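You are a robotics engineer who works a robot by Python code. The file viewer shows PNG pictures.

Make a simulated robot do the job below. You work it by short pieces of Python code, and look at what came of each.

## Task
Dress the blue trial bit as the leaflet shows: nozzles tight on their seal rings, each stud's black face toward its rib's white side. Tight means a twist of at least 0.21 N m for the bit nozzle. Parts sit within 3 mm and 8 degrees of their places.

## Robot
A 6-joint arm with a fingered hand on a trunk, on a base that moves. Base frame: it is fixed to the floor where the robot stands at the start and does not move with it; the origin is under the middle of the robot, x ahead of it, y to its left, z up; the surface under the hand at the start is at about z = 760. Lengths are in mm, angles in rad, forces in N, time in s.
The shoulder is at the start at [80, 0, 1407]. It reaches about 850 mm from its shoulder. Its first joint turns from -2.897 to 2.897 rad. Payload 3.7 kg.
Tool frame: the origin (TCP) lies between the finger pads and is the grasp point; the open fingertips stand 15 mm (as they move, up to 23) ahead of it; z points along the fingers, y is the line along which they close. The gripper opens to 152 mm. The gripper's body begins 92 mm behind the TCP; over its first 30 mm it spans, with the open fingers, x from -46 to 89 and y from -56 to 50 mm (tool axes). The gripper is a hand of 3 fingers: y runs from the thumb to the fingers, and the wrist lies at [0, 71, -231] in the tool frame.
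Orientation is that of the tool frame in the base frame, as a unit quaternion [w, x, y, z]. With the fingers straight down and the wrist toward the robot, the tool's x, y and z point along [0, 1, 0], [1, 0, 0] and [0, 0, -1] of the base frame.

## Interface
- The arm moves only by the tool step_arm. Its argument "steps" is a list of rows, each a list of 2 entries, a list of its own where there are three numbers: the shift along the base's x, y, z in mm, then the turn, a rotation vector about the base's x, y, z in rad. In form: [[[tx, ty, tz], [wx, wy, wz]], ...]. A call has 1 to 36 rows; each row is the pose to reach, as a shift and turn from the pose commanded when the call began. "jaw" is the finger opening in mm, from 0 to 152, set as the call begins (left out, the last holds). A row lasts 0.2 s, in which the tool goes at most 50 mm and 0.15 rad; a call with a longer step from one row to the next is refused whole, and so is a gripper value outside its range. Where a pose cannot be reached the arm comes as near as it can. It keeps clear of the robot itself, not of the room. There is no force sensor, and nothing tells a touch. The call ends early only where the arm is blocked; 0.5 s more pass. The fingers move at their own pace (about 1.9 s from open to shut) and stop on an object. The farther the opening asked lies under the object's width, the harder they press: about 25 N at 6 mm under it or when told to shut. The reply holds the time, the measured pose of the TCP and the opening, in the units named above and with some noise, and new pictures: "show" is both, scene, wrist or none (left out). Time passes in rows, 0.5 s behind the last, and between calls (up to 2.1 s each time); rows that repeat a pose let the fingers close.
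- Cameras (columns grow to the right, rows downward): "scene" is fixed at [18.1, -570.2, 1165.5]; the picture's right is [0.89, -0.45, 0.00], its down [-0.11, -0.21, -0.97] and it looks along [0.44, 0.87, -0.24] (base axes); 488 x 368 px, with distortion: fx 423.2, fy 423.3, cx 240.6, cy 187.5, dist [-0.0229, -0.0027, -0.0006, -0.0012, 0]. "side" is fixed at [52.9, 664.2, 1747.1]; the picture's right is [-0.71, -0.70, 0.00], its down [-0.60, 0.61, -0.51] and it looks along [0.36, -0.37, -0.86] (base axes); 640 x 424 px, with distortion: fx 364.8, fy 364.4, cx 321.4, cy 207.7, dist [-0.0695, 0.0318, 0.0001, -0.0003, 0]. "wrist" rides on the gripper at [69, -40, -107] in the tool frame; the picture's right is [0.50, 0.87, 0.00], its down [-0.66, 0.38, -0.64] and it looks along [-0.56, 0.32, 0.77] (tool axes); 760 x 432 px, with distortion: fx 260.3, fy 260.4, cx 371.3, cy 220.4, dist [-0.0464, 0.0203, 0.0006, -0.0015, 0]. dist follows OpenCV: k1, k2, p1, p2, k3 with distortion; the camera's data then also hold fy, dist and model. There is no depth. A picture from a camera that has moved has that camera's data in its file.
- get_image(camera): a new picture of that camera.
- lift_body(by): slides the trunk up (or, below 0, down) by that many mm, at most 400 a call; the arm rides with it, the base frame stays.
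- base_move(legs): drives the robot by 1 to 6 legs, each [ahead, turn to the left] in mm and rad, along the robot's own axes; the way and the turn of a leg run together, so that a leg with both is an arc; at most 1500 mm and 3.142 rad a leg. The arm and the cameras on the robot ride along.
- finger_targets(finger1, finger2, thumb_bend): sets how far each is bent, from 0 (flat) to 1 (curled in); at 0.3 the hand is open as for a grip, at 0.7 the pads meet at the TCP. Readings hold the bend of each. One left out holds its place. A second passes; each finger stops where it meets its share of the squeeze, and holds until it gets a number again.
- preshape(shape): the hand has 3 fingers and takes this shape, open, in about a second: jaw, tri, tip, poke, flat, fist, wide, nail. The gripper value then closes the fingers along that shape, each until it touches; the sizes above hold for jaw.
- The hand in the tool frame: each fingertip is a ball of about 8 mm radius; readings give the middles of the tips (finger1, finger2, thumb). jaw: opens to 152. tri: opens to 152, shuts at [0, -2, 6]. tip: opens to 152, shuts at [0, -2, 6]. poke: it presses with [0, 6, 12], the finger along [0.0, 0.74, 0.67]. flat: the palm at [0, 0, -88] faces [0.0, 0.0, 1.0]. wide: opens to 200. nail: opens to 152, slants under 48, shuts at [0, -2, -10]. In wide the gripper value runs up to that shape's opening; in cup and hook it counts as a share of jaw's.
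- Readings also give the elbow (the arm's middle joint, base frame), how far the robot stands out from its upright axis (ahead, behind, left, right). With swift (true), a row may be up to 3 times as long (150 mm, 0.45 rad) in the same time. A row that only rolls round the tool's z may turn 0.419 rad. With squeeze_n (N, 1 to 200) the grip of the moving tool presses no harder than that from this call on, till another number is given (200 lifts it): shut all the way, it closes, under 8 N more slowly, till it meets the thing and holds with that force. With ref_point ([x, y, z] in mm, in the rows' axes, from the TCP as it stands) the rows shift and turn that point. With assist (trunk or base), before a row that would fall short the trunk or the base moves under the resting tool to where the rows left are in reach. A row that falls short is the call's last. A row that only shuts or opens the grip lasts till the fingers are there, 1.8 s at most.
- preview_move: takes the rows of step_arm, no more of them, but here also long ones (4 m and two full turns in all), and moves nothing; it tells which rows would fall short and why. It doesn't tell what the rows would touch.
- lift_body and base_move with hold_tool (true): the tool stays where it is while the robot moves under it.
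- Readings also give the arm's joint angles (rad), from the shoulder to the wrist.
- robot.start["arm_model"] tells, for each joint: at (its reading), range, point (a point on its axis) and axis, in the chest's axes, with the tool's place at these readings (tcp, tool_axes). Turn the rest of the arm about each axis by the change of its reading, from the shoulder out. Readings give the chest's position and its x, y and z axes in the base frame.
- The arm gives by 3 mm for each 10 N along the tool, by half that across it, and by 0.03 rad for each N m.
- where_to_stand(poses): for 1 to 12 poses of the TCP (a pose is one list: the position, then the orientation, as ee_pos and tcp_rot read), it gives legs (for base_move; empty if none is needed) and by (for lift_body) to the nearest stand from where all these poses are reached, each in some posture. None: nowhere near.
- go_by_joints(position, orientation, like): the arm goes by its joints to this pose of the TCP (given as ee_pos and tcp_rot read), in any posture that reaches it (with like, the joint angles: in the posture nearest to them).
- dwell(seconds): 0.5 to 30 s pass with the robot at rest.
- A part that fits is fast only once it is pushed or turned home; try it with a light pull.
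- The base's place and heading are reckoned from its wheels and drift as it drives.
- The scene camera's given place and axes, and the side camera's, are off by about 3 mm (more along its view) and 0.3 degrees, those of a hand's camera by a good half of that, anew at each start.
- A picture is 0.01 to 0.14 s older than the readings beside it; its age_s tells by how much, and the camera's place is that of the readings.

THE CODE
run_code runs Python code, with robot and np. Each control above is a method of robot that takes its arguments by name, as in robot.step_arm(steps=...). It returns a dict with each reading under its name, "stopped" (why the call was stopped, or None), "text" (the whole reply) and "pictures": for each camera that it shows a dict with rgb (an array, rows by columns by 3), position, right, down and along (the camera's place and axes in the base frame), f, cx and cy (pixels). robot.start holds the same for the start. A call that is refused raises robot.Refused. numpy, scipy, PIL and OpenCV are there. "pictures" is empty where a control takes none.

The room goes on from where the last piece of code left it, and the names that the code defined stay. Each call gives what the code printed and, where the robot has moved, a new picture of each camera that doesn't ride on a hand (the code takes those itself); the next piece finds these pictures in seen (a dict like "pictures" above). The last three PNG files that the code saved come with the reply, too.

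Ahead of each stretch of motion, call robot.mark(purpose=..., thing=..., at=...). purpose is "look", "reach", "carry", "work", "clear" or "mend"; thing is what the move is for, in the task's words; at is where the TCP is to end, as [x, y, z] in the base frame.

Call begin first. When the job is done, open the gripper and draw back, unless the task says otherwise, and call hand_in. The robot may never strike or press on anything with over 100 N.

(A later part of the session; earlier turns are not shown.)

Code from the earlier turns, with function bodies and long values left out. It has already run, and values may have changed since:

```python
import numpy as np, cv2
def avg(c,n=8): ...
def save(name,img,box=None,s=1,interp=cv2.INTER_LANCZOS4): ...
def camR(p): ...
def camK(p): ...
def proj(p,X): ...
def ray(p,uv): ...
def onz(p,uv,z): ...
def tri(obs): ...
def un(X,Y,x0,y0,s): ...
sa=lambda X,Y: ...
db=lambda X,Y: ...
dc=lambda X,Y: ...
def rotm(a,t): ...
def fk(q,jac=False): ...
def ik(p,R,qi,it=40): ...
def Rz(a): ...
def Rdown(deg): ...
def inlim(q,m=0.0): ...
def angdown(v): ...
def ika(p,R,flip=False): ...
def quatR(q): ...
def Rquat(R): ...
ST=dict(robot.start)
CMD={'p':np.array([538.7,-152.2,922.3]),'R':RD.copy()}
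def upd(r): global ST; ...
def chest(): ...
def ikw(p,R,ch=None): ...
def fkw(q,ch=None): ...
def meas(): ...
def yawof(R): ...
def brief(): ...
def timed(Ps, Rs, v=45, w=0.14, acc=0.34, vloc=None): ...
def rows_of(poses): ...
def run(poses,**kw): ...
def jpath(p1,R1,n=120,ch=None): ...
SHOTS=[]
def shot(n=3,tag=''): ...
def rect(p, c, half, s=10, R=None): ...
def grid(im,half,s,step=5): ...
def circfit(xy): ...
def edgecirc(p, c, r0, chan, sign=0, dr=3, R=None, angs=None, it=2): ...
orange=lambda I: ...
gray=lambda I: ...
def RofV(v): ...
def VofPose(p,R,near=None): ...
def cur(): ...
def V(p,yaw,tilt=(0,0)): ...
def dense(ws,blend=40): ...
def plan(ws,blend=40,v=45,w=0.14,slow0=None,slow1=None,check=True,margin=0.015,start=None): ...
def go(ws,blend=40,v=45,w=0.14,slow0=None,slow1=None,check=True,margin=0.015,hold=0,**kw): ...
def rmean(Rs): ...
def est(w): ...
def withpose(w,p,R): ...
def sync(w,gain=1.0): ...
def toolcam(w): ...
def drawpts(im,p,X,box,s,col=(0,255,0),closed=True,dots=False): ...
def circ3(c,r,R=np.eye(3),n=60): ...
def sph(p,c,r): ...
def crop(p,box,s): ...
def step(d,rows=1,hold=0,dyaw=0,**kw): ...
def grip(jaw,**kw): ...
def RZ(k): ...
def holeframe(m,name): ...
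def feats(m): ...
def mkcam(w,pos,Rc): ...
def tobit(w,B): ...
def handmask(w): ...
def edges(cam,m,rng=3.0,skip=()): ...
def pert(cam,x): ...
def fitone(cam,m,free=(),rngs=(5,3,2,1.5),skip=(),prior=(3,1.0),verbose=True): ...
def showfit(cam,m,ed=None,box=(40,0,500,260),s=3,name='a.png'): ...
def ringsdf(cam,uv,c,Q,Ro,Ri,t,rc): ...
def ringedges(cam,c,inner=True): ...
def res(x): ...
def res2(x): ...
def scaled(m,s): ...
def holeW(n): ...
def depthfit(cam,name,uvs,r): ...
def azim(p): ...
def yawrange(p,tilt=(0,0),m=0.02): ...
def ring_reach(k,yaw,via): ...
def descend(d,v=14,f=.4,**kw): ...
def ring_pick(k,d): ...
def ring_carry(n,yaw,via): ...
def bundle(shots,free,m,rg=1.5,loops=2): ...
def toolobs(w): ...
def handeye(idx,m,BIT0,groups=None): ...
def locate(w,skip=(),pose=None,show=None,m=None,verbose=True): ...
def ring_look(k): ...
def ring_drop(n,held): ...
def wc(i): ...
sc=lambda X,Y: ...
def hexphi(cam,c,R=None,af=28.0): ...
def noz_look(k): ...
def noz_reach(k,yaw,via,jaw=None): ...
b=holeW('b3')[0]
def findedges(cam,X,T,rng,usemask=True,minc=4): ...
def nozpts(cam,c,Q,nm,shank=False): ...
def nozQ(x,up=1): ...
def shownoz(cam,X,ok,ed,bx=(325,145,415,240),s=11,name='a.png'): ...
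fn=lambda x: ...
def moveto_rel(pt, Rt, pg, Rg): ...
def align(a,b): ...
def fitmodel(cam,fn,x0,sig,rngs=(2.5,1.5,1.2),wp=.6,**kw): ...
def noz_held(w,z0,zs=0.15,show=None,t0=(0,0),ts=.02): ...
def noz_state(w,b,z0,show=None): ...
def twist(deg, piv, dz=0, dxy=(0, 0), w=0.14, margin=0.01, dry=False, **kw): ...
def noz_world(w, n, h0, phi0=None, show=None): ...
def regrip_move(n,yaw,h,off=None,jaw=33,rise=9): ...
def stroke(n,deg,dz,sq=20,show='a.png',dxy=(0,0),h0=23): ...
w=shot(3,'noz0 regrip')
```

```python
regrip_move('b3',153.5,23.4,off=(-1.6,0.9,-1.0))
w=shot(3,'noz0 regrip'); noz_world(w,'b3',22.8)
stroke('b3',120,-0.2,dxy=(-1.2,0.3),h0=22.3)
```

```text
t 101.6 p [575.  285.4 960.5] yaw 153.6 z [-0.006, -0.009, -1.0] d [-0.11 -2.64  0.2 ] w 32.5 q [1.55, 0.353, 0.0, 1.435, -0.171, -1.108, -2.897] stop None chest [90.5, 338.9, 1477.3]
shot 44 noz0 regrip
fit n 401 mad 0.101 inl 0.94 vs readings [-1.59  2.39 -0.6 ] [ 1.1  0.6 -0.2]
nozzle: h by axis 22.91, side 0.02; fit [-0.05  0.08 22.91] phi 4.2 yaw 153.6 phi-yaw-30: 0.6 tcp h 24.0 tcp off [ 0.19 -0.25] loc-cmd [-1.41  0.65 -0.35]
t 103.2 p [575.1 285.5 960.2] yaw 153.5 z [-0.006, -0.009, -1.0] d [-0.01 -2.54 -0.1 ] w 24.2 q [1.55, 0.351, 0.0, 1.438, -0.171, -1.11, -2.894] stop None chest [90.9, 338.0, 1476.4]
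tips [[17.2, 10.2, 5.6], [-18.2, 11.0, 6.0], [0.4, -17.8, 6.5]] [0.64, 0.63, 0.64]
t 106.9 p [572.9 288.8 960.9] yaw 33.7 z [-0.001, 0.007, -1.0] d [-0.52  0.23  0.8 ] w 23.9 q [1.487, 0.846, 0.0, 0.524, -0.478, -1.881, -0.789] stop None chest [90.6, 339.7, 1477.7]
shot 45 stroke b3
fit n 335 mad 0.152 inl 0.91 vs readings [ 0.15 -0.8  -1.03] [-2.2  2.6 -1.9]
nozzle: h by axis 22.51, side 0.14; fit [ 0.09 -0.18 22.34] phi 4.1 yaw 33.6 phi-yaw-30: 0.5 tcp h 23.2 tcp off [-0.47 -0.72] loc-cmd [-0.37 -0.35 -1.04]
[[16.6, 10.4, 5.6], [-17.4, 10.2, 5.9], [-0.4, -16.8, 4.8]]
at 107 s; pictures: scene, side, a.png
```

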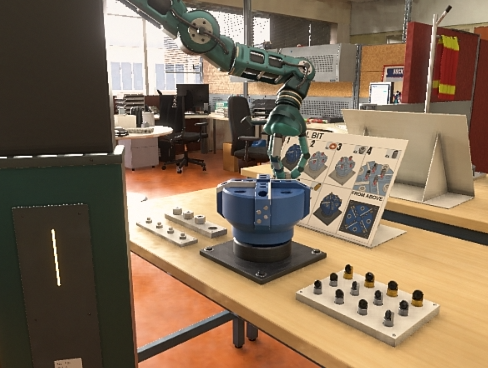

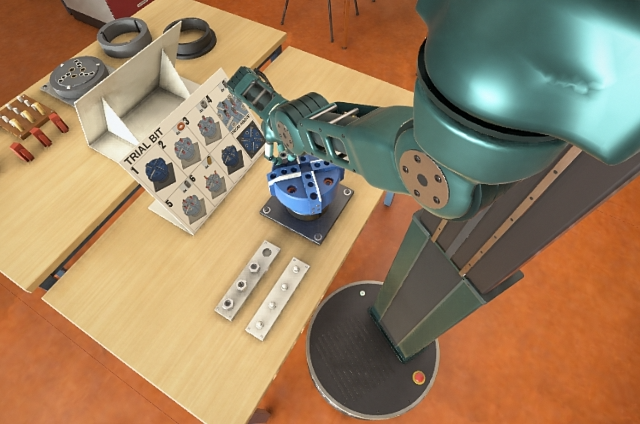

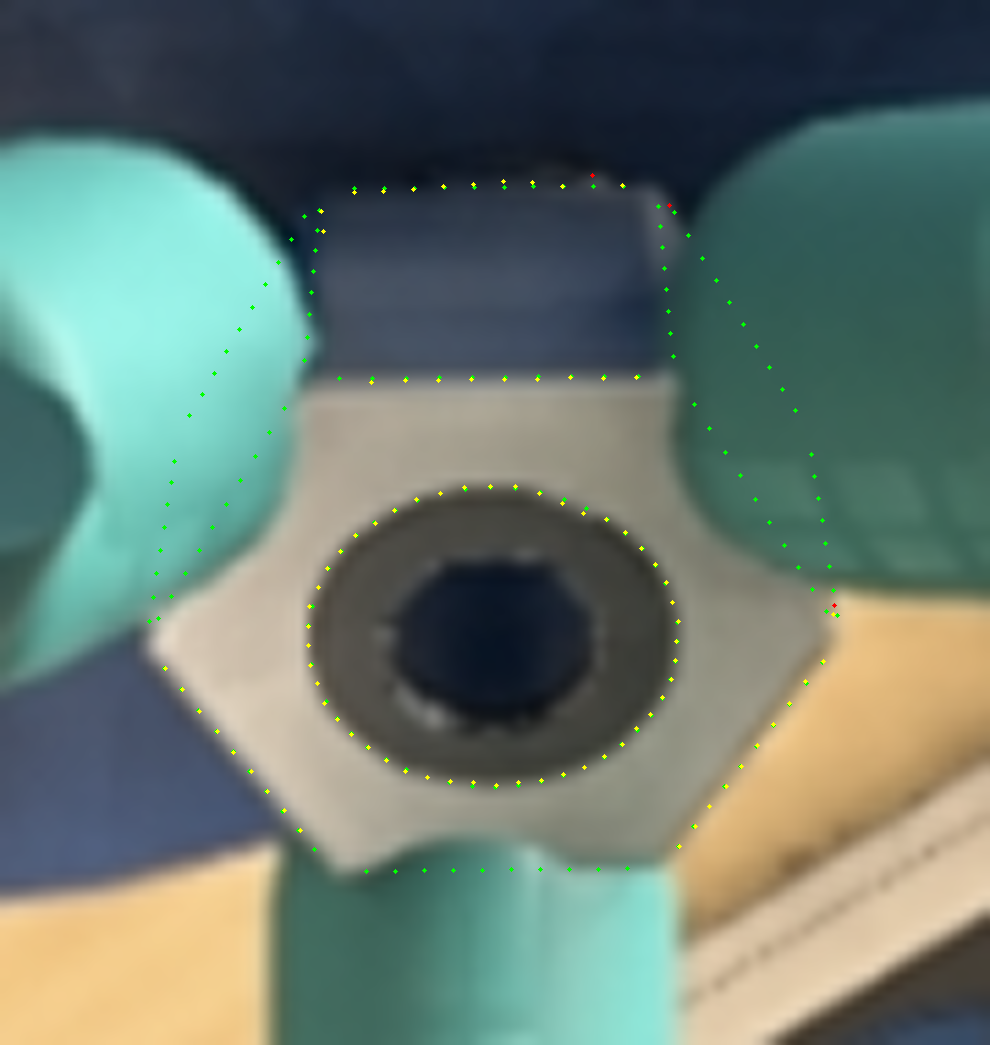

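```python
h=22.4
for it in range(2):
    regrip_move('b3',153.8,23.0,off=(-1.5,0.8,-0.7))
    w=shot(3,'noz0 regrip'); h1,ph1=noz_world(w,'b3',h); y1=yawof(w['loc'][1])
    h,ph=stroke('b3',120,-0.2,dxy=(-1.2,0.3),h0=h1-.4); y2=yawof(SHOTS[-1]['loc'][1])
    lag=((ph-y2)-(ph1-y1)+30)%60-30; print('LAG',lag,'dh',h-h1)
    if abs(lag)>2.5 or h-h1>-0.2: break
```

```text
t 112.0 p [574.3 286.7 960.9] yaw 153.9 z [0.003, -0.005, -1.0] d [-0.71 -1.44  1.3 ] w 33.8 q [1.553, 0.347, 0.0, 1.443, -0.161, -1.107, -2.904] stop None chest [91.5, 338.7, 1477.6]
shot 46 noz0 regrip
fit n 391 mad 0.099 inl 0.92 vs readings [-1.17  1.53 -0.54] [ 1.8  1.1 -0.6]
nozzle: h by axis 22.45, side 0.01; fit [-0.03  0.2  22.29] phi 4.6 yaw 153.8 phi-yaw-30: 0.7 tcp h 24.1 tcp off [-0.73 -0.48] loc-cmd [-2.23  0.32  0.42]
t 113.2 p [574.  288.  961.5] yaw 153.8 z [0.0, -0.004, -1.0] d [-1.01 -0.14  1.9 ] w 24.7 q [1.553, 0.347, 0.0, 1.442, -0.161, -1.107, -2.902] stop None chest [91.5, 339.0, 1477.5]
tips [[16.5, 8.5, 5.4], [-18.2, 10.3, 5.9], [-0.3, -18.7, 4.7]] [0.65, 0.64, 0.63]
t 116.9 p [574.6 290.1 959.3] yaw 33.8 z [-0.001, 0.003, -1.0] d [ 0.11  0.3  -0.1 ] w 24.5 q [1.482, 0.86, 0.0, 0.492, -0.48, -1.866, -0.778] stop None chest [91.4, 338.9, 1477.6]
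shot 47 stroke b3
fit n 345 mad 0.164 inl 0.92 vs readings [ 0.08 -0.91 -0.28] [-1.7  1.9  0.3]
nozzle: h by axis 22.15, side 0.16; fit [ 0.05 -0.2  21.96] phi 6.9 yaw 33.9 phi-yaw-30: 3.1 tcp h 23.4 tcp off [0.61 0.31] loc-cmd [-0.37 -0.56 -0.09]
[[16.5, 8.2, 5.0], [-18.2, 10.3, 5.9], [-0.3, -18.7, 4.7]]
LAG 2.3165057805841798 dh -0.30442088588995375
t 121.8 p [574.  287.4 959.8] yaw 154.0 z [-0.001, -0.01, -1.0] d [-1.01 -0.74  0.2 ] w 34.2 q [1.552, 0.342, 0.0, 1.447, -0.162, -1.105, -2.906] stop None chest [91.5, 338.9, 1477.6]
shot 48 noz0 regrip
fit n 393 mad 0.096 inl 0.95 vs readings [-1.86  0.91 -0.41] [ 1.9 -0.9 -1.2]
nozzle: h by axis 21.98, side 0.01; fit [-0.02  0.11 21.97] phi 4.9 yaw 154.0 phi-yaw-30: 0.9 tcp h 23.8 tcp off [-1.52  0.53] loc-cmd [-3.02  1.33  0.06]
t 122.9 p [574.2 286.7 958.4] yaw 154.0 z [-0.001, -0.01, -1.0] d [-0.81 -1.44 -1.2 ] w 25.0 q [1.552, 0.344, 0.0, 1.445, -0.162, -1.103, -2.902] stop None chest [91.9, 338.8, 1477.5]
tips [[15.7, 8.9, 5.3], [-17.4, 10.1, 6.3], [-0.1, -19.0, 5.8]] [0.65, 0.64, 0.64]
t 126.6 p [574.1 289.2 959.4] yaw 33.8 z [-0.006, -0.003, -1.0] d [-2.45  0.24 -0.  ] w 24.5 q [1.484, 0.888, 0.0, 0.426, -0.476, -1.838, -0.759] stop None chest [90.5, 340.9, 1476.9]
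shot 49 stroke b3
fit n 338 mad 0.150 inl 0.92 vs readings [ 0.18 -0.4  -0.39] [-0.   0.7 -1.1]
nozzle: h by axis 21.62, side 0.16; fit [ 0.09 -0.19 21.39] phi 4.9 yaw 33.7 phi-yaw-30: 1.3 tcp h 22.7 tcp off [ 0.98 -0.03] loc-cmd [-2.05 -0.06 -0.76]
[[15.7, 8.9, 5.3], [-17.6, 10.0, 4.6], [-0.1, -19.0, 5.8]]
LAG 0.35162012958937794 dh -0.3606971095019844
at 127 s; pictures: scene, side, a.png
```

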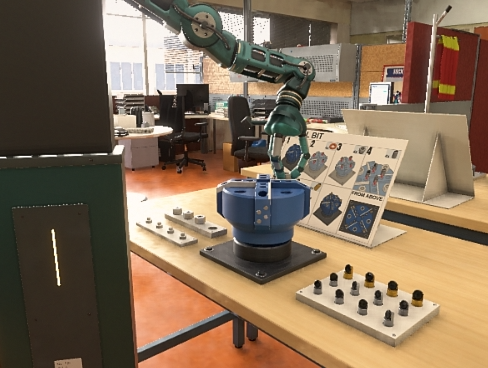

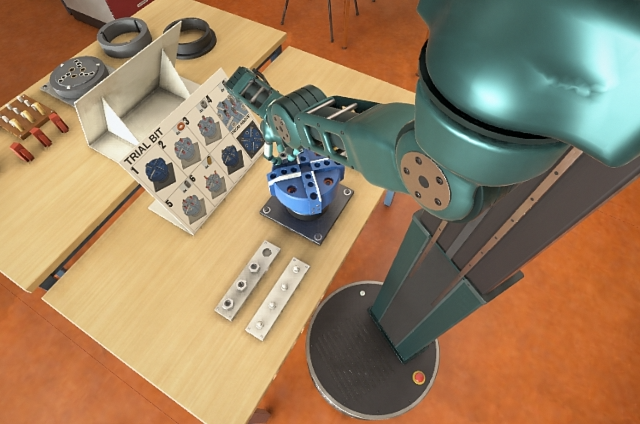

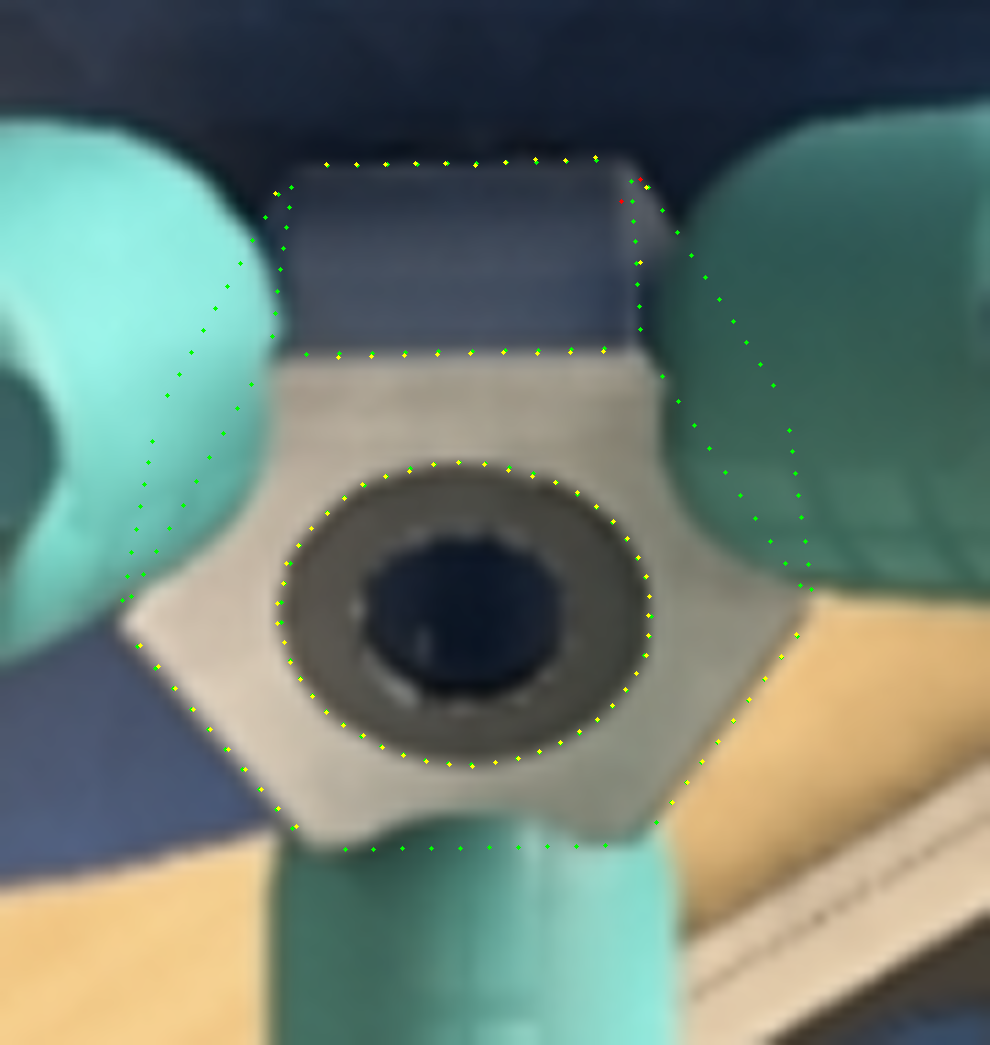

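```python
for it in range(3):
    regrip_move('b3',154,22.6,off=(-2.0,0.8,-0.3))
    w=shot(3,'noz0 regrip'); h1,ph1=noz_world(w,'b3',h); y1=yawof(w['loc'][1])
    h,ph=stroke('b3',120,-0.1,dxy=(-1.2,0.3),h0=h1-.4); y2=yawof(SHOTS[-1]['loc'][1])
    lag=((ph-y2)-(ph1-y1)+30)%60-30; print('LAG',lag,'dh',h-h1)
    if abs(lag)>2.8 or h-h1>-0.2: break
```

```text
t 131.5 p [574.5 286.7 959.5] yaw 154.1 z [-0.003, -0.007, -1.0] d [-1.01 -1.44  0.7 ] w 31.0 q [1.553, 0.349, 0.0, 1.436, -0.159, -1.103, -2.908] stop None chest [89.7, 338.6, 1477.2]
shot 50 noz0 regrip
fit n 404 mad 0.109 inl 0.93 vs readings [-1.66  1.23  0.11] [ 1.4  0.  -0.2]
nozzle: h by axis 21.44, side 0.01; fit [-0.05  0.2  21.31] phi 5.2 yaw 154.1 phi-yaw-30: 1.1 tcp h 23.4 tcp off [-0.26  0.  ] loc-cmd [-2.26  0.8   0.54]
t 132.4 p [575.  287.6 958.8] yaw 154.1 z [-0.001, -0.006, -1.0] d [-0.51 -0.54 -0.  ] w 24.2 q [1.553, 0.349, 0.0, 1.435, -0.159, -1.103, -2.908] stop None chest [90.2, 338.8, 1477.1]
tips [[16.8, 9.9, 6.5], [-18.5, 9.3, 5.9], [0.0, -17.6, 5.7]] [0.65, 0.63, 0.64]
t 135.9 p [574.2 287.6 958.6] yaw 34.1 z [-0.007, -0.001, -1.0] d [-0.51 -1.07 -0.1 ] w 23.6 q [1.484, 0.871, 0.0, 0.466, -0.482, -1.855, -0.775] stop None chest [90.9, 339.1, 1476.8]
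shot 51 stroke b3
fit n 348 mad 0.145 inl 0.91 vs readings [-0.15 -0.22 -0.21] [-0.9  1.5 -1.4]
nozzle: h by axis 21.12, side 0.12; fit [ 0.11 -0.18 20.89] phi 6.1 yaw 33.9 phi-yaw-30: 2.2 tcp h 22.4 tcp off [ 0.28 -0.55] loc-cmd [-0.92 -0.28 -0.42]
[[16.7, 9.9, 4.8], [-18.5, 9.3, 5.9], [0.0, -17.6, 5.7]]
LAG 1.094233808182537 dh -0.32676019702967096
t 140.8 p [575.9 287.6 961.2] yaw 154.0 z [-0.001, -0.01, -1.0] d [ 0.39 -0.54  2.4 ] w 33.6 q [1.548, 0.351, 0.0, 1.44, -0.168, -1.108, -2.902] stop None chest [90.7, 337.3, 1478.0]
shot 52 noz0 regrip
fit n 404 mad 0.101 inl 0.92 vs readings [-1.38  1.02 -0.1 ] [ 1.5  0.  -0.9]
nozzle: h by axis 20.96, side 0.02; fit [-0.06  0.08 20.97] phi 5.0 yaw 153.9 phi-yaw-30: 1.0 tcp h 25.1 tcp off [0.6  0.66] loc-cmd [-1.4   1.46  2.19]
t 142.0 p [575.7 287.6 960.7] yaw 153.9 z [-0.001, -0.01, -1.0] d [ 0.19 -0.54  1.9 ] w 25.3 q [1.55, 0.351, 0.0, 1.438, -0.166, -1.107, -2.901] stop None chest [91.0, 337.2, 1477.9]
tips [[17.0, 10.4, 4.6], [-18.1, 10.0, 6.5], [0.5, -17.7, 4.7]] [0.64, 0.64, 0.64]
t 145.7 p [573.5 287.6 960.9] yaw 34.2 z [-0.004, 0.002, -1.0] d [-0.47  0.64  2.2 ] w 24.4 q [1.487, 0.866, 0.0, 0.482, -0.483, -1.861, -0.785] stop None chest [89.8, 340.9, 1476.3]
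shot 53 stroke b3
fit n 348 mad 0.141 inl 0.92 vs readings [ 0.52 -1.04 -1.21] [-0.9  1.6 -2.2]
nozzle: h by axis 20.58, side 0.13; fit [ 0.11 -0.17 20.35] phi 5.0 yaw 34.1 phi-yaw-30: 1.0 tcp h 23.8 tcp off [ 0.16 -1.4 ] loc-cmd [-0.3   0.57  0.98]
[[17.0, 10.0, 6.1], [-17.5, 10.0, 6.0], [0.2, -17.5, 4.9]]
LAG -0.05951871895337035 dh -0.38040478567745595
t 150.3 p [574.1 288.7 959.2] yaw 154.1 z [-0.005, -0.008, -1.0] d [-1.41  0.56  0.4 ] w 32.1 q [1.55, 0.347, 0.0, 1.442, -0.162, -1.108, -2.908] stop None chest [90.5, 338.8, 1476.2]
shot 54 noz0 regrip
fit n 391 mad 0.095 inl 0.92 vs readings [-1.62  0.55  0.44] [ 0.5 -0.  -1.6]
nozzle: h by axis 20.44, side 0.01; fit [-0.02  0.1  20.42] phi 5.2 yaw 154.1 phi-yaw-30: 1.1 tcp h 23.4 tcp off [-1.19  0.72] loc-cmd [-3.19  1.52  0.46]
t 151.2 p [573.9 288.4 959.7] yaw 154.1 z [-0.005, -0.008, -1.0] d [-1.61  0.26  0.9 ] w 24.2 q [1.55, 0.346, 0.0, 1.442, -0.162, -1.107, -2.908] stop None chest [90.9, 338.7, 1476.1]
tips [[16.4, 9.5, 5.8], [-18.4, 10.3, 6.3], [-0.3, -19.6, 6.0]] [0.65, 0.64, 0.63]
t 154.7 p [573.6 288.7 959.1] yaw 34.3 z [-0.009, 0.0, -1.0] d [-3.12  0.3   0.4 ] w 23.3 q [1.484, 0.904, 0.0, 0.389, -0.478, -1.819, -0.759] stop None chest [90.7, 340.3, 1478.7]
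shot 55 stroke b3
fit n 346 mad 0.144 inl 0.95 vs readings [ 0.88 -0.05 -0.55] [-1.7  0.9 -0.6]
nozzle: h by axis 20.10, side 0.15; fit [ 0.05 -0.16 19.93] phi 6.0 yaw 34.2 phi-yaw-30: 1.8 tcp h 22.4 tcp off [1.22 0.06] loc-cmd [-1.99  0.6  -0.4 ]
[[16.4, 9.5, 5.8], [-17.2, 10.5, 4.8], [0.6, -19.0, 6.2]]
LAG 0.7082937321041243 dh -0.340747544339024
at 155 s; pictures: scene, side, a.png
```

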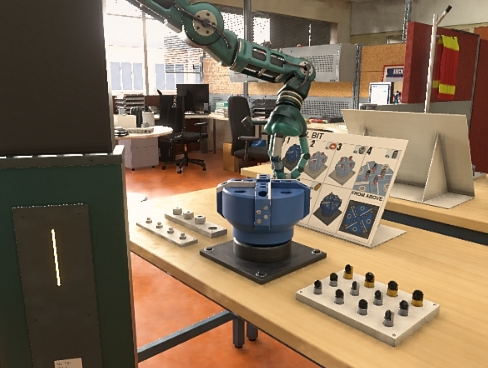

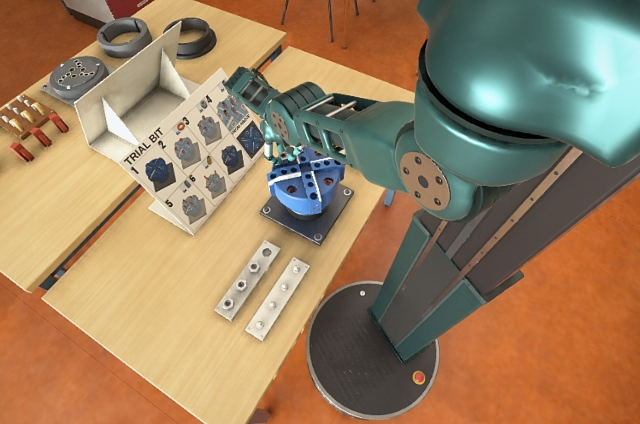

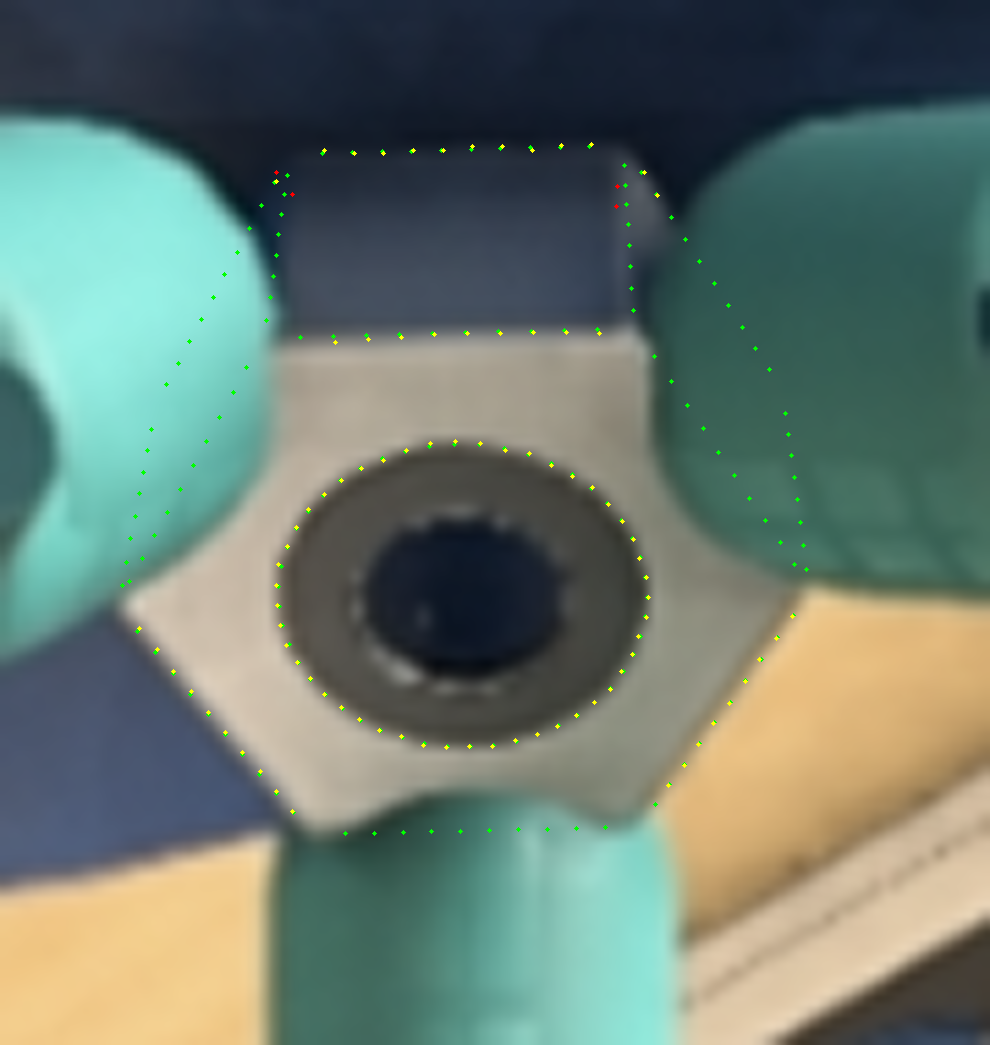

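```python
for it in range(1):
    regrip_move('b3',154.3,22.0,off=(-2.2,1.0,0.5))
    w=shot(3,'noz0 regrip'); h1,ph1=noz_world(w,'b3',h); y1=yawof(w['loc'][1])
    h,ph=stroke('b3',120,0.2,dxy=(-1.2,0.3),h0=h1-.4); y2=yawof(SHOTS[-1]['loc'][1])
    lag=((ph-y2)-(ph1-y1)+30)%60-30; print('LAG',lag,'dh',h-h1)
```

```text
t 159.5 p [577.1 287.5 956.9] yaw 154.3 z [-0.001, -0.003, -1.0] d [ 1.39 -0.44 -0.5 ] w 33.5 q [1.557, 0.353, 0.0, 1.422, -0.152, -1.091, -2.913] stop None chest [90.4, 338.5, 1476.9]
shot 56 noz0 regrip
fit n 387 mad 0.100 inl 0.91 vs readings [-2.53  0.85  0.39] [ 1.9  0.  -0.1]
nozzle: h by axis 19.96, side 0.03; fit [-0.05  0.19 19.81] phi 5.5 yaw 154.3 phi-yaw-30: 1.2 tcp h 20.7 tcp off [ 0.93 -0.34] loc-cmd [-1.27  0.66 -0.83]
t 160.8 p [577.1 287.9 956.4] yaw 154.3 z [-0.001, -0.003, -1.0] d [ 1.39 -0.04 -1.  ] w 25.2 q [1.555, 0.353, 0.0, 1.421, -0.152, -1.091, -2.911] stop None chest [90.7, 338.4, 1476.8]
tips [[17.5, 10.1, 5.3], [-18.7, 11.2, 5.6], [0.3, -16.9, 5.3]] [0.64, 0.64, 0.64]
t 164.7 p [572.9 287.6 956.8] yaw 34.3 z [-0.006, 0.001, -1.0] d [ 0.08 -0.33 -0.8 ] w 24.1 q [1.487, 0.857, 0.0, 0.489, -0.483, -1.857, -0.785] stop None chest [91.4, 339.7, 1477.1]
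shot 57 stroke b3
fit n 337 mad 0.139 inl 0.91 vs readings [ 0.24 -0.33  0.17] [-0.9  0.3 -0.5]
nozzle: h by axis 19.49, side 0.16; fit [ 0.12 -0.21 19.29] phi 5.5 yaw 34.2 phi-yaw-30: 1.3 tcp h 20.1 tcp off [-0.57 -1.39] loc-cmd [ 0.13 -0.38 -1.55]
[[17.5, 10.1, 5.3], [-17.7, 10.4, 6.1], [0.3, -16.9, 5.3]]
LAG 0.10728100420425335 dh -0.46755552734884986
at 165 s; pictures: scene, side, a.png
```

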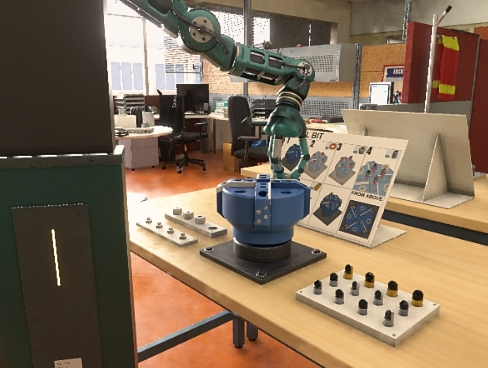

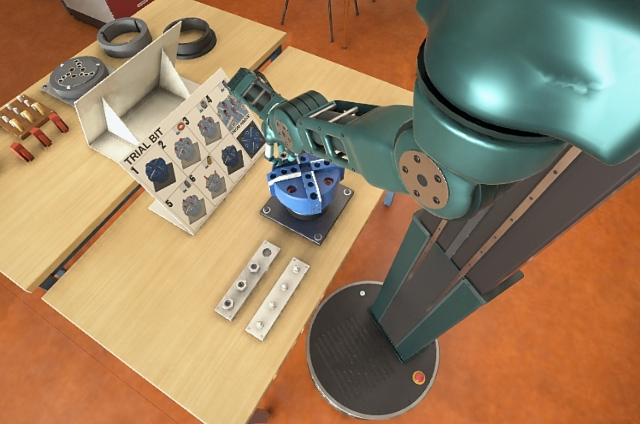

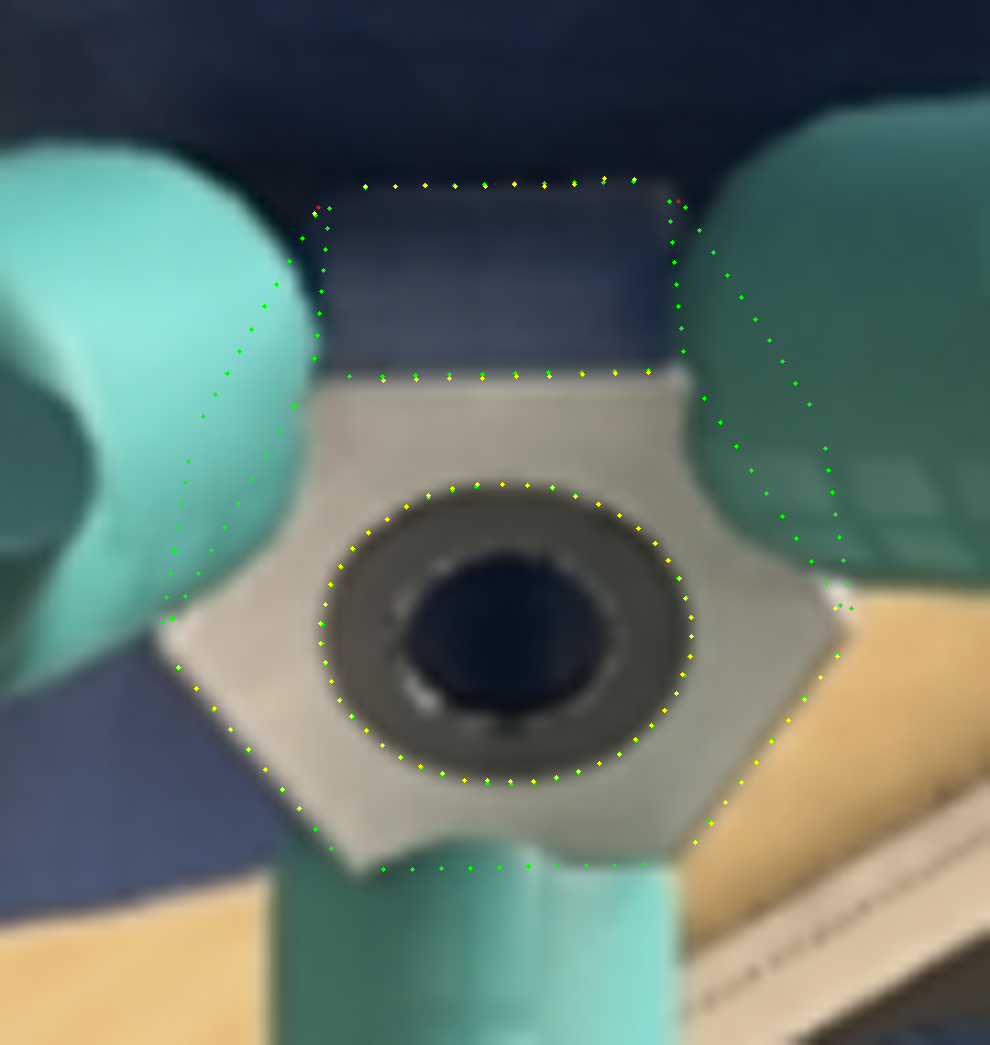

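```python
for it in range(1):
    regrip_move('b3',154.5,21.8,off=(-2.0,1.0,0.0))
    w=shot(3,'noz0 regrip'); h1,ph1=noz_world(w,'b3',h); y1=yawof(w['loc'][1])
    h,ph=stroke('b3',120,0.2,dxy=(-1.2,0.3),h0=h1-.4); y2=yawof(SHOTS[-1]['loc'][1])
    lag=((ph-y2)-(ph1-y1)+30)%60-30; print('LAG',lag,'dh',h-h1)
```

```text
t 169.5 p [575.1 286.6 958.3] yaw 154.3 z [-0.005, -0.008, -1.0] d [-0.41 -1.34  0.6 ] w 32.3 q [1.553, 0.351, 0.0, 1.433, -0.159, -1.103, -2.913] stop None chest [89.9, 338.4, 1476.7]
shot 58 noz0 regrip
fit n 389 mad 0.100 inl 0.92 vs readings [-1.8   1.16 -0.09] [ 2.   0.4 -0.3]
nozzle: h by axis 19.46, side 0.01; fit [-0.03  0.12 19.39] phi 6.0 yaw 154.3 phi-yaw-30: 1.7 tcp h 22.7 tcp off [-0.38 -0.39] loc-cmd [-2.38  0.61  0.92]
t 170.5 p [575.1 287.  958.2] yaw 154.3 z [-0.005, -0.008, -1.0] d [-0.41 -0.94  0.5 ] w 23.1 q [1.553, 0.351, 0.0, 1.435, -0.157, -1.105, -2.913] stop None chest [90.3, 338.8, 1476.6]
tips [[15.8, 8.9, 6.3], [-18.2, 10.9, 6.5], [0.2, -18.9, 6.1]] [0.65, 0.63, 0.64]
t 174.2 p [573.3 288.9 958. ] yaw 34.6 z [-0.005, -0.004, -1.0] d [-1.24 -0.26  0.1 ] w 22.7 q [1.48, 0.874, 0.0, 0.454, -0.485, -1.845, -0.775] stop None chest [89.6, 340.2, 1477.7]
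shot 59 stroke b3
fit n 346 mad 0.143 inl 0.92 vs readings [-0.06 -0.68 -0.26] [-1.   2.1 -1.9]
nozzle: h by axis 19.12, side 0.14; fit [ 0.04 -0.16 18.97] phi 7.0 yaw 34.4 phi-yaw-30: 2.6 tcp h 21.9 tcp off [ 0.21 -0.27] loc-cmd [-0.82 -0.5  -0.1 ]
[[15.9, 9.0, 5.3], [-17.5, 10.6, 5.7], [-0.2, -18.8, 5.3]]
LAG 0.8961088793642773 dh -0.34266447437414627
at 174 s; pictures: scene, side, a.png
```

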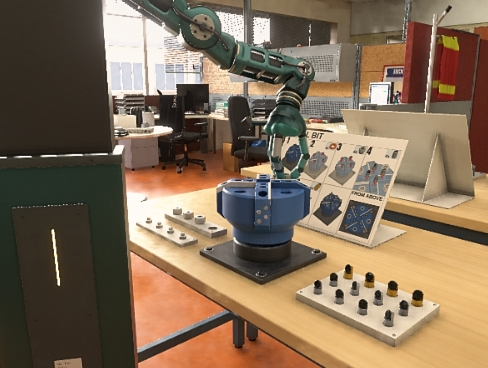

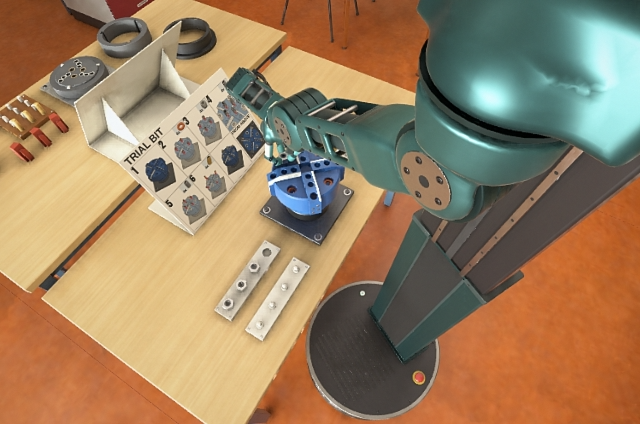

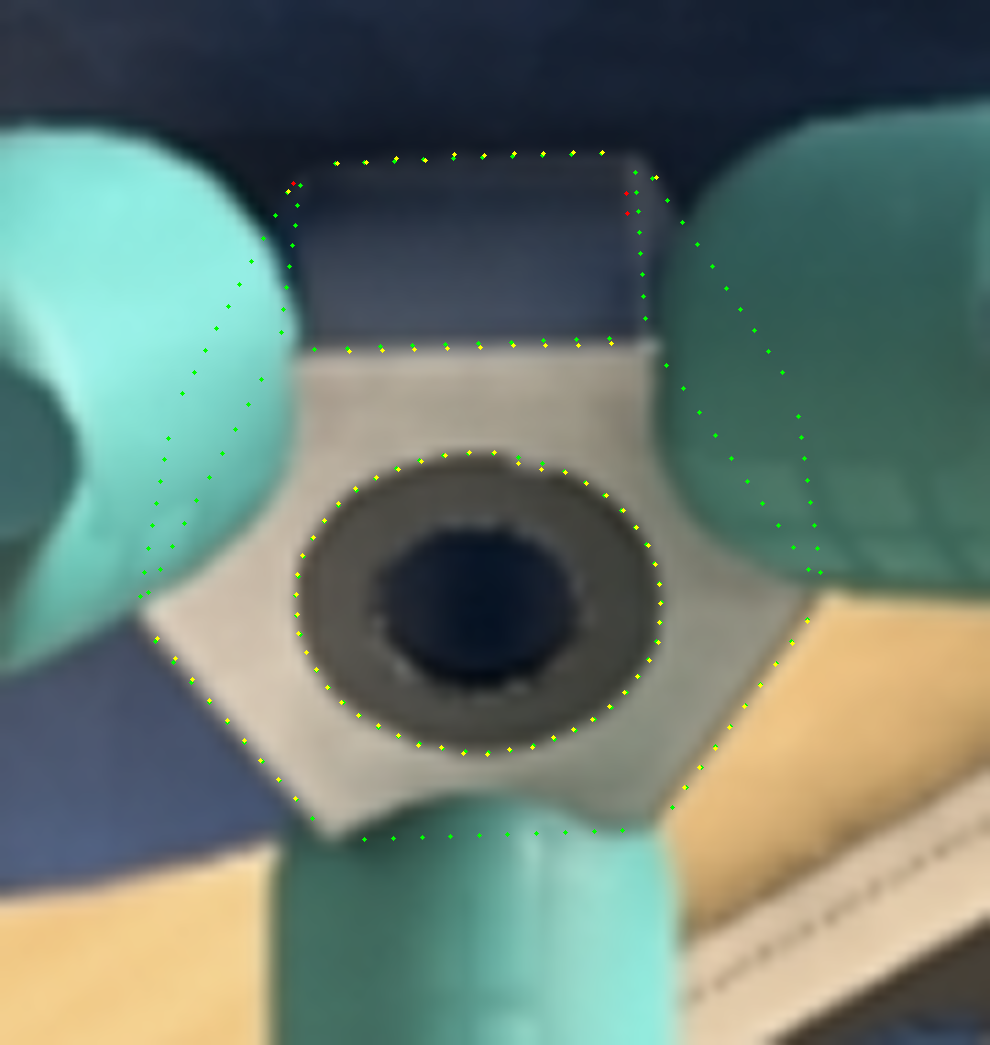

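```python
for it in range(1):
    regrip_move('b3',155,21.2,off=(-2.0,0.8,0.3))
    w=shot(3,'noz0 regrip'); h1,ph1=noz_world(w,'b3',h); y1=yawof(w['loc'][1])
    h,ph=stroke('b3',120,0.2,dxy=(-1.2,0.3),h0=h1-.4); y2=yawof(SHOTS[-1]['loc'][1])
    lag=((ph-y2)-(ph1-y1)+30)%60-30; print('LAG',lag,'dh',h-h1)
```

```text
t 179.7 p [576.1 287.7 957.2] yaw 154.8 z [0.0, -0.004, -1.0] d [ 0.59 -0.44  0.4 ] w 31.8 q [1.557, 0.346, 0.0, 1.433, -0.145, -1.093, -2.927] stop None chest [90.3, 337.7, 1477.7]
shot 60 noz0 regrip
fit n 398 mad 0.099 inl 0.93 vs readings [-2.19  0.55  0.41] [ 1.7  0.9 -0.1]
nozzle: h by axis 18.98, side 0.00; fit [-0.04  0.18 18.84] phi 6.2 yaw 154.9 phi-yaw-30: 1.3 tcp h 21.1 tcp off [-0.61 -0.23] loc-cmd [-2.61  0.57  0.2 ]
t 180.7 p [574.9 286.  957.2] yaw 155.0 z [0.0, -0.004, -1.0] d [-0.61 -2.14  0.4 ] w 22.2 q [1.557, 0.347, 0.0, 1.429, -0.147, -1.091, -2.925] stop None chest [90.1, 337.7, 1477.7]
tips [[15.8, 8.6, 5.9], [-18.3, 9.3, 5.6], [0.2, -18.7, 5.3]] [0.65, 0.63, 0.64]
t 184.2 p [573.8 288.7 955.9] yaw 35.8 z [-0.005, -0.004, -1.0] d [-1.22 -0.61 -1.1 ] w 23.0 q [1.48, 0.862, 0.0, 0.471, -0.494, -1.838, -0.799] stop None chest [90.1, 338.2, 1477.7]
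shot 61 stroke b3
fit n 346 mad 0.159 inl 0.90 vs readings [ 0.01 -0.68 -0.23] [ 0.2  0.5 -0.9]
nozzle: h by axis 18.72, side 0.15; fit [ 0.12 -0.2  18.48] phi 11.3 yaw 35.8 phi-yaw-30: 5.5 tcp h 19.7 tcp off [ 0.34 -0.09] loc-cmd [-1.17 -0.47 -1.36]
[[15.8, 8.6, 5.9], [-18.3, 9.3, 5.6], [-0.8, -18.3, 6.4]]
LAG 4.231674162458319 dh -0.258015597676831
at 184 s; pictures: scene, side, a.png
```

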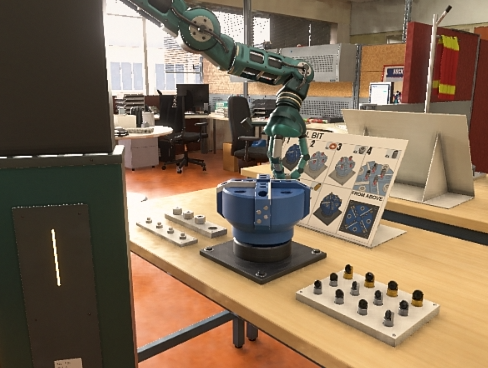

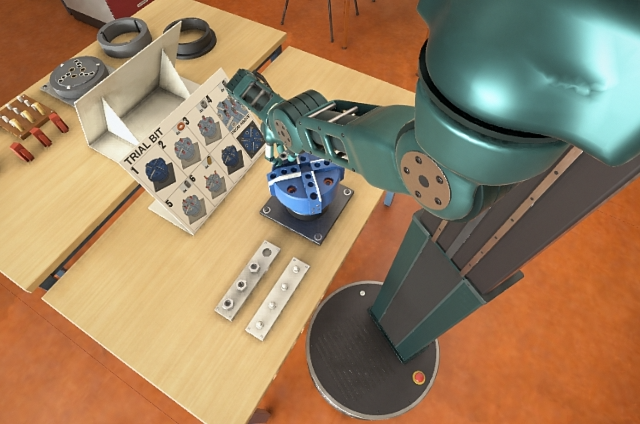

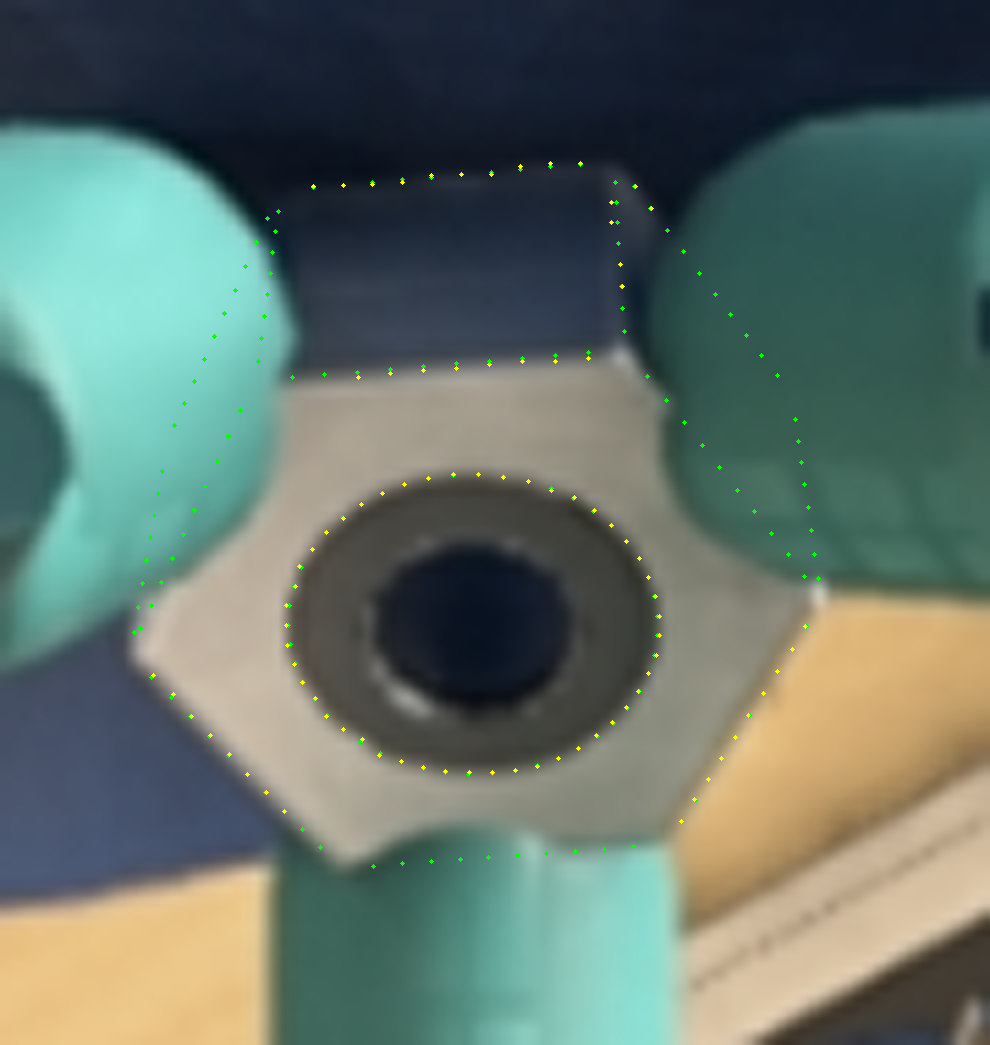

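```python
w=SHOTS[-1]; pt,Rt=w['loc']; piv=Rt.T@(b+[0,0,19]-pt)
for dg in (10,8,6,5,4):
    try: twist(dg,piv,dry=True,margin=.005); break
    except AssertionError as e: print(dg,e)
twist(dg,piv,w=.06,margin=.005)
w=shot(3,'final b3'); noz_world(w,'b3',18.6,show='a.png'); print('cmd yaw',cur()[3],ST['fingertips'])
```

```text
10 ('limit', np.float64(27.00071832245934), None)
8 ('limit', np.float64(28.585461764549642), None)
6 ('limit', np.float64(30.173870891741522), None)
5 ('limit', np.float64(30.000000000000018), None)
t 185.3 p [573.9 288.8 955.9] yaw 31.7 z [-0.005, 0.003, -1.0] d [-1.12 -0.49 -1.1 ] w 23.3 q [1.487, 0.979, 0.0, 0.216, -0.447, -1.745, -0.679] stop None chest [89.2, 338.9, 1476.5]
shot 62 final b3
fit n 337 mad 0.143 inl 0.91 vs readings [-0.04 -0.36 -0.01] [-1.9  2.9 -0.4]
nozzle: h by axis 18.82, side 0.11; fit [ 0.09 -0.16 18.62] phi 7.2 yaw 31.7 phi-yaw-30: 5.6 tcp h 19.9 tcp off [ 0.47 -0.01] loc-cmd [-1.04 -0.36 -1.22]
cmd yaw 31.0 [[15.8, 8.6, 5.9], [-18.3, 9.3, 5.6], [-0.8, -18.3, 6.4]]
at 185 s; pictures: scene, side, a.png
```

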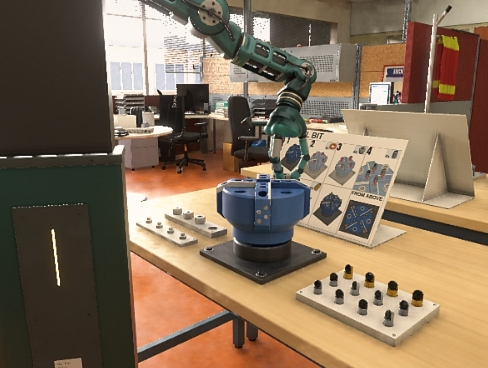

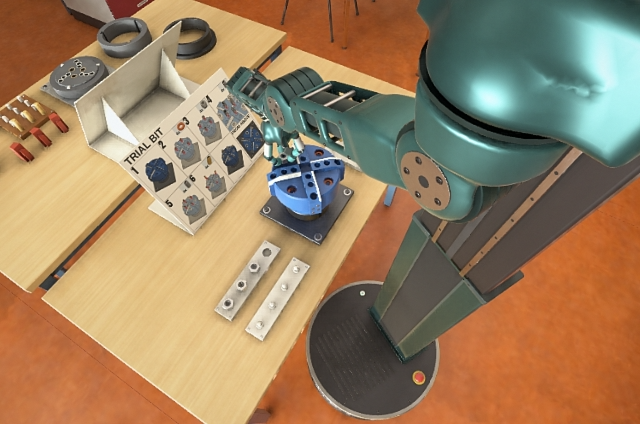

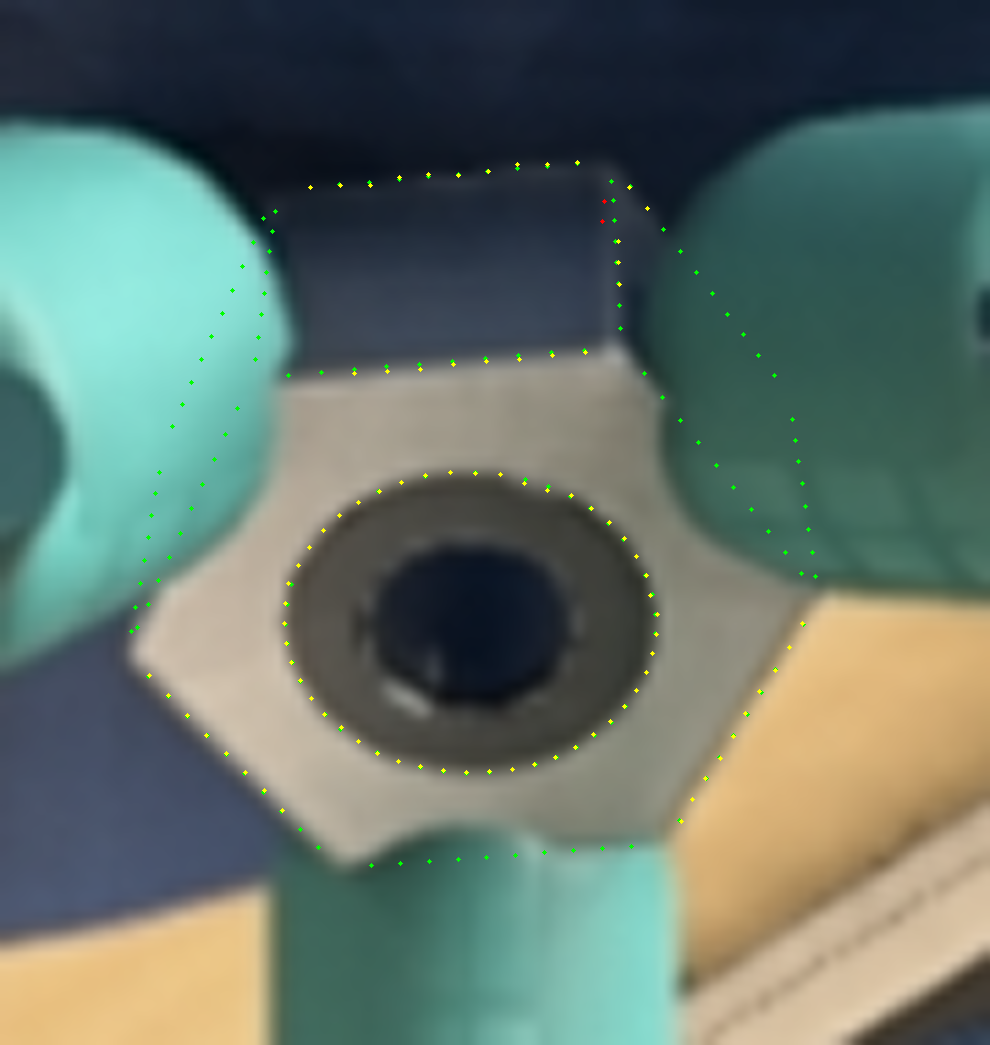

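```python
regrip_move('b3',155.5,20.5,off=(-2.0,0.8,0.0))
w=shot(3,'noz0 regrip'); h1,ph1=noz_world(w,'b3',18.6); y1=yawof(w['loc'][1]); print('cmd yaw',cur()[3])
h,ph=stroke('b3',35,0,dxy=(-0.3,0.1),h0=h1); y2=yawof(SHOTS[-1]['loc'][1])
print('LAG',((ph-y2)-(ph1-y1)+30)%60-30,'dh',h-h1,'cmd yaw',cur()[3])
```

```text
t 190.3 p [574.9 286.6 958.3] yaw 155.6 z [0.003, -0.005, -1.0] d [-0.61 -1.54  1.9 ] w 32.2 q [1.56, 0.344, 0.0, 1.438, -0.134, -1.091, -2.943] stop None chest [90.7, 338.9, 1475.7]
shot 63 noz0 regrip
fit n 402 mad 0.097 inl 0.93 vs readings [-1.8   1.2  -0.05] [ 2.3 -0.6 -0.4]
nozzle: h by axis 18.55, side 0.02; fit [-0.01  0.13 18.48] phi 8.4 yaw 155.6 phi-yaw-30: 2.8 tcp h 21.5 tcp off [-0.25 -0.36] loc-cmd [-2.25  0.44  1.01]
cmd yaw 155.5
t 191.6 p [574.6 286.9 957.8] yaw 155.6 z [0.003, -0.005, -1.0] d [-0.91 -1.24  1.4 ] w 22.7 q [1.56, 0.344, 0.0, 1.438, -0.133, -1.091, -2.941] stop None chest [90.5, 338.9, 1475.7]
tips [[15.7, 8.6, 6.4], [-18.6, 10.2, 5.8], [0.8, -18.8, 6.3]] [0.65, 0.63, 0.64]
t 193.1 p [574.3 287.2 957.6] yaw 121.9 z [-0.001, -0.002, -1.0] d [-0.75 -1.24  1.2 ] w 22.8 q [1.477, 0.412, 0.0, 1.328, -0.531, -1.283, -2.255] stop None chest [90.3, 339.0, 1475.7]
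shot 64 stroke b3
fit n 344 mad 0.105 inl 0.97 vs readings [-1.    1.64 -0.6 ] [-0.4 -0.7  2.5]
nozzle: h by axis 18.52, side 0.14; fit [ 0.1   0.11 18.4 ] phi 43.3 yaw 122.1 phi-yaw-30: 11.3 tcp h 20.7 tcp off [-0.07  0.29] loc-cmd [-1.61  0.78  0.17]
[[15.7, 8.6, 6.4], [-18.6, 10.2, 5.8], [0.8, -18.8, 6.3]]
LAG 8.449846275472197 dh -0.02777678693848884 cmd yaw 120.5
at 193 s; pictures: scene, side, a.png
```

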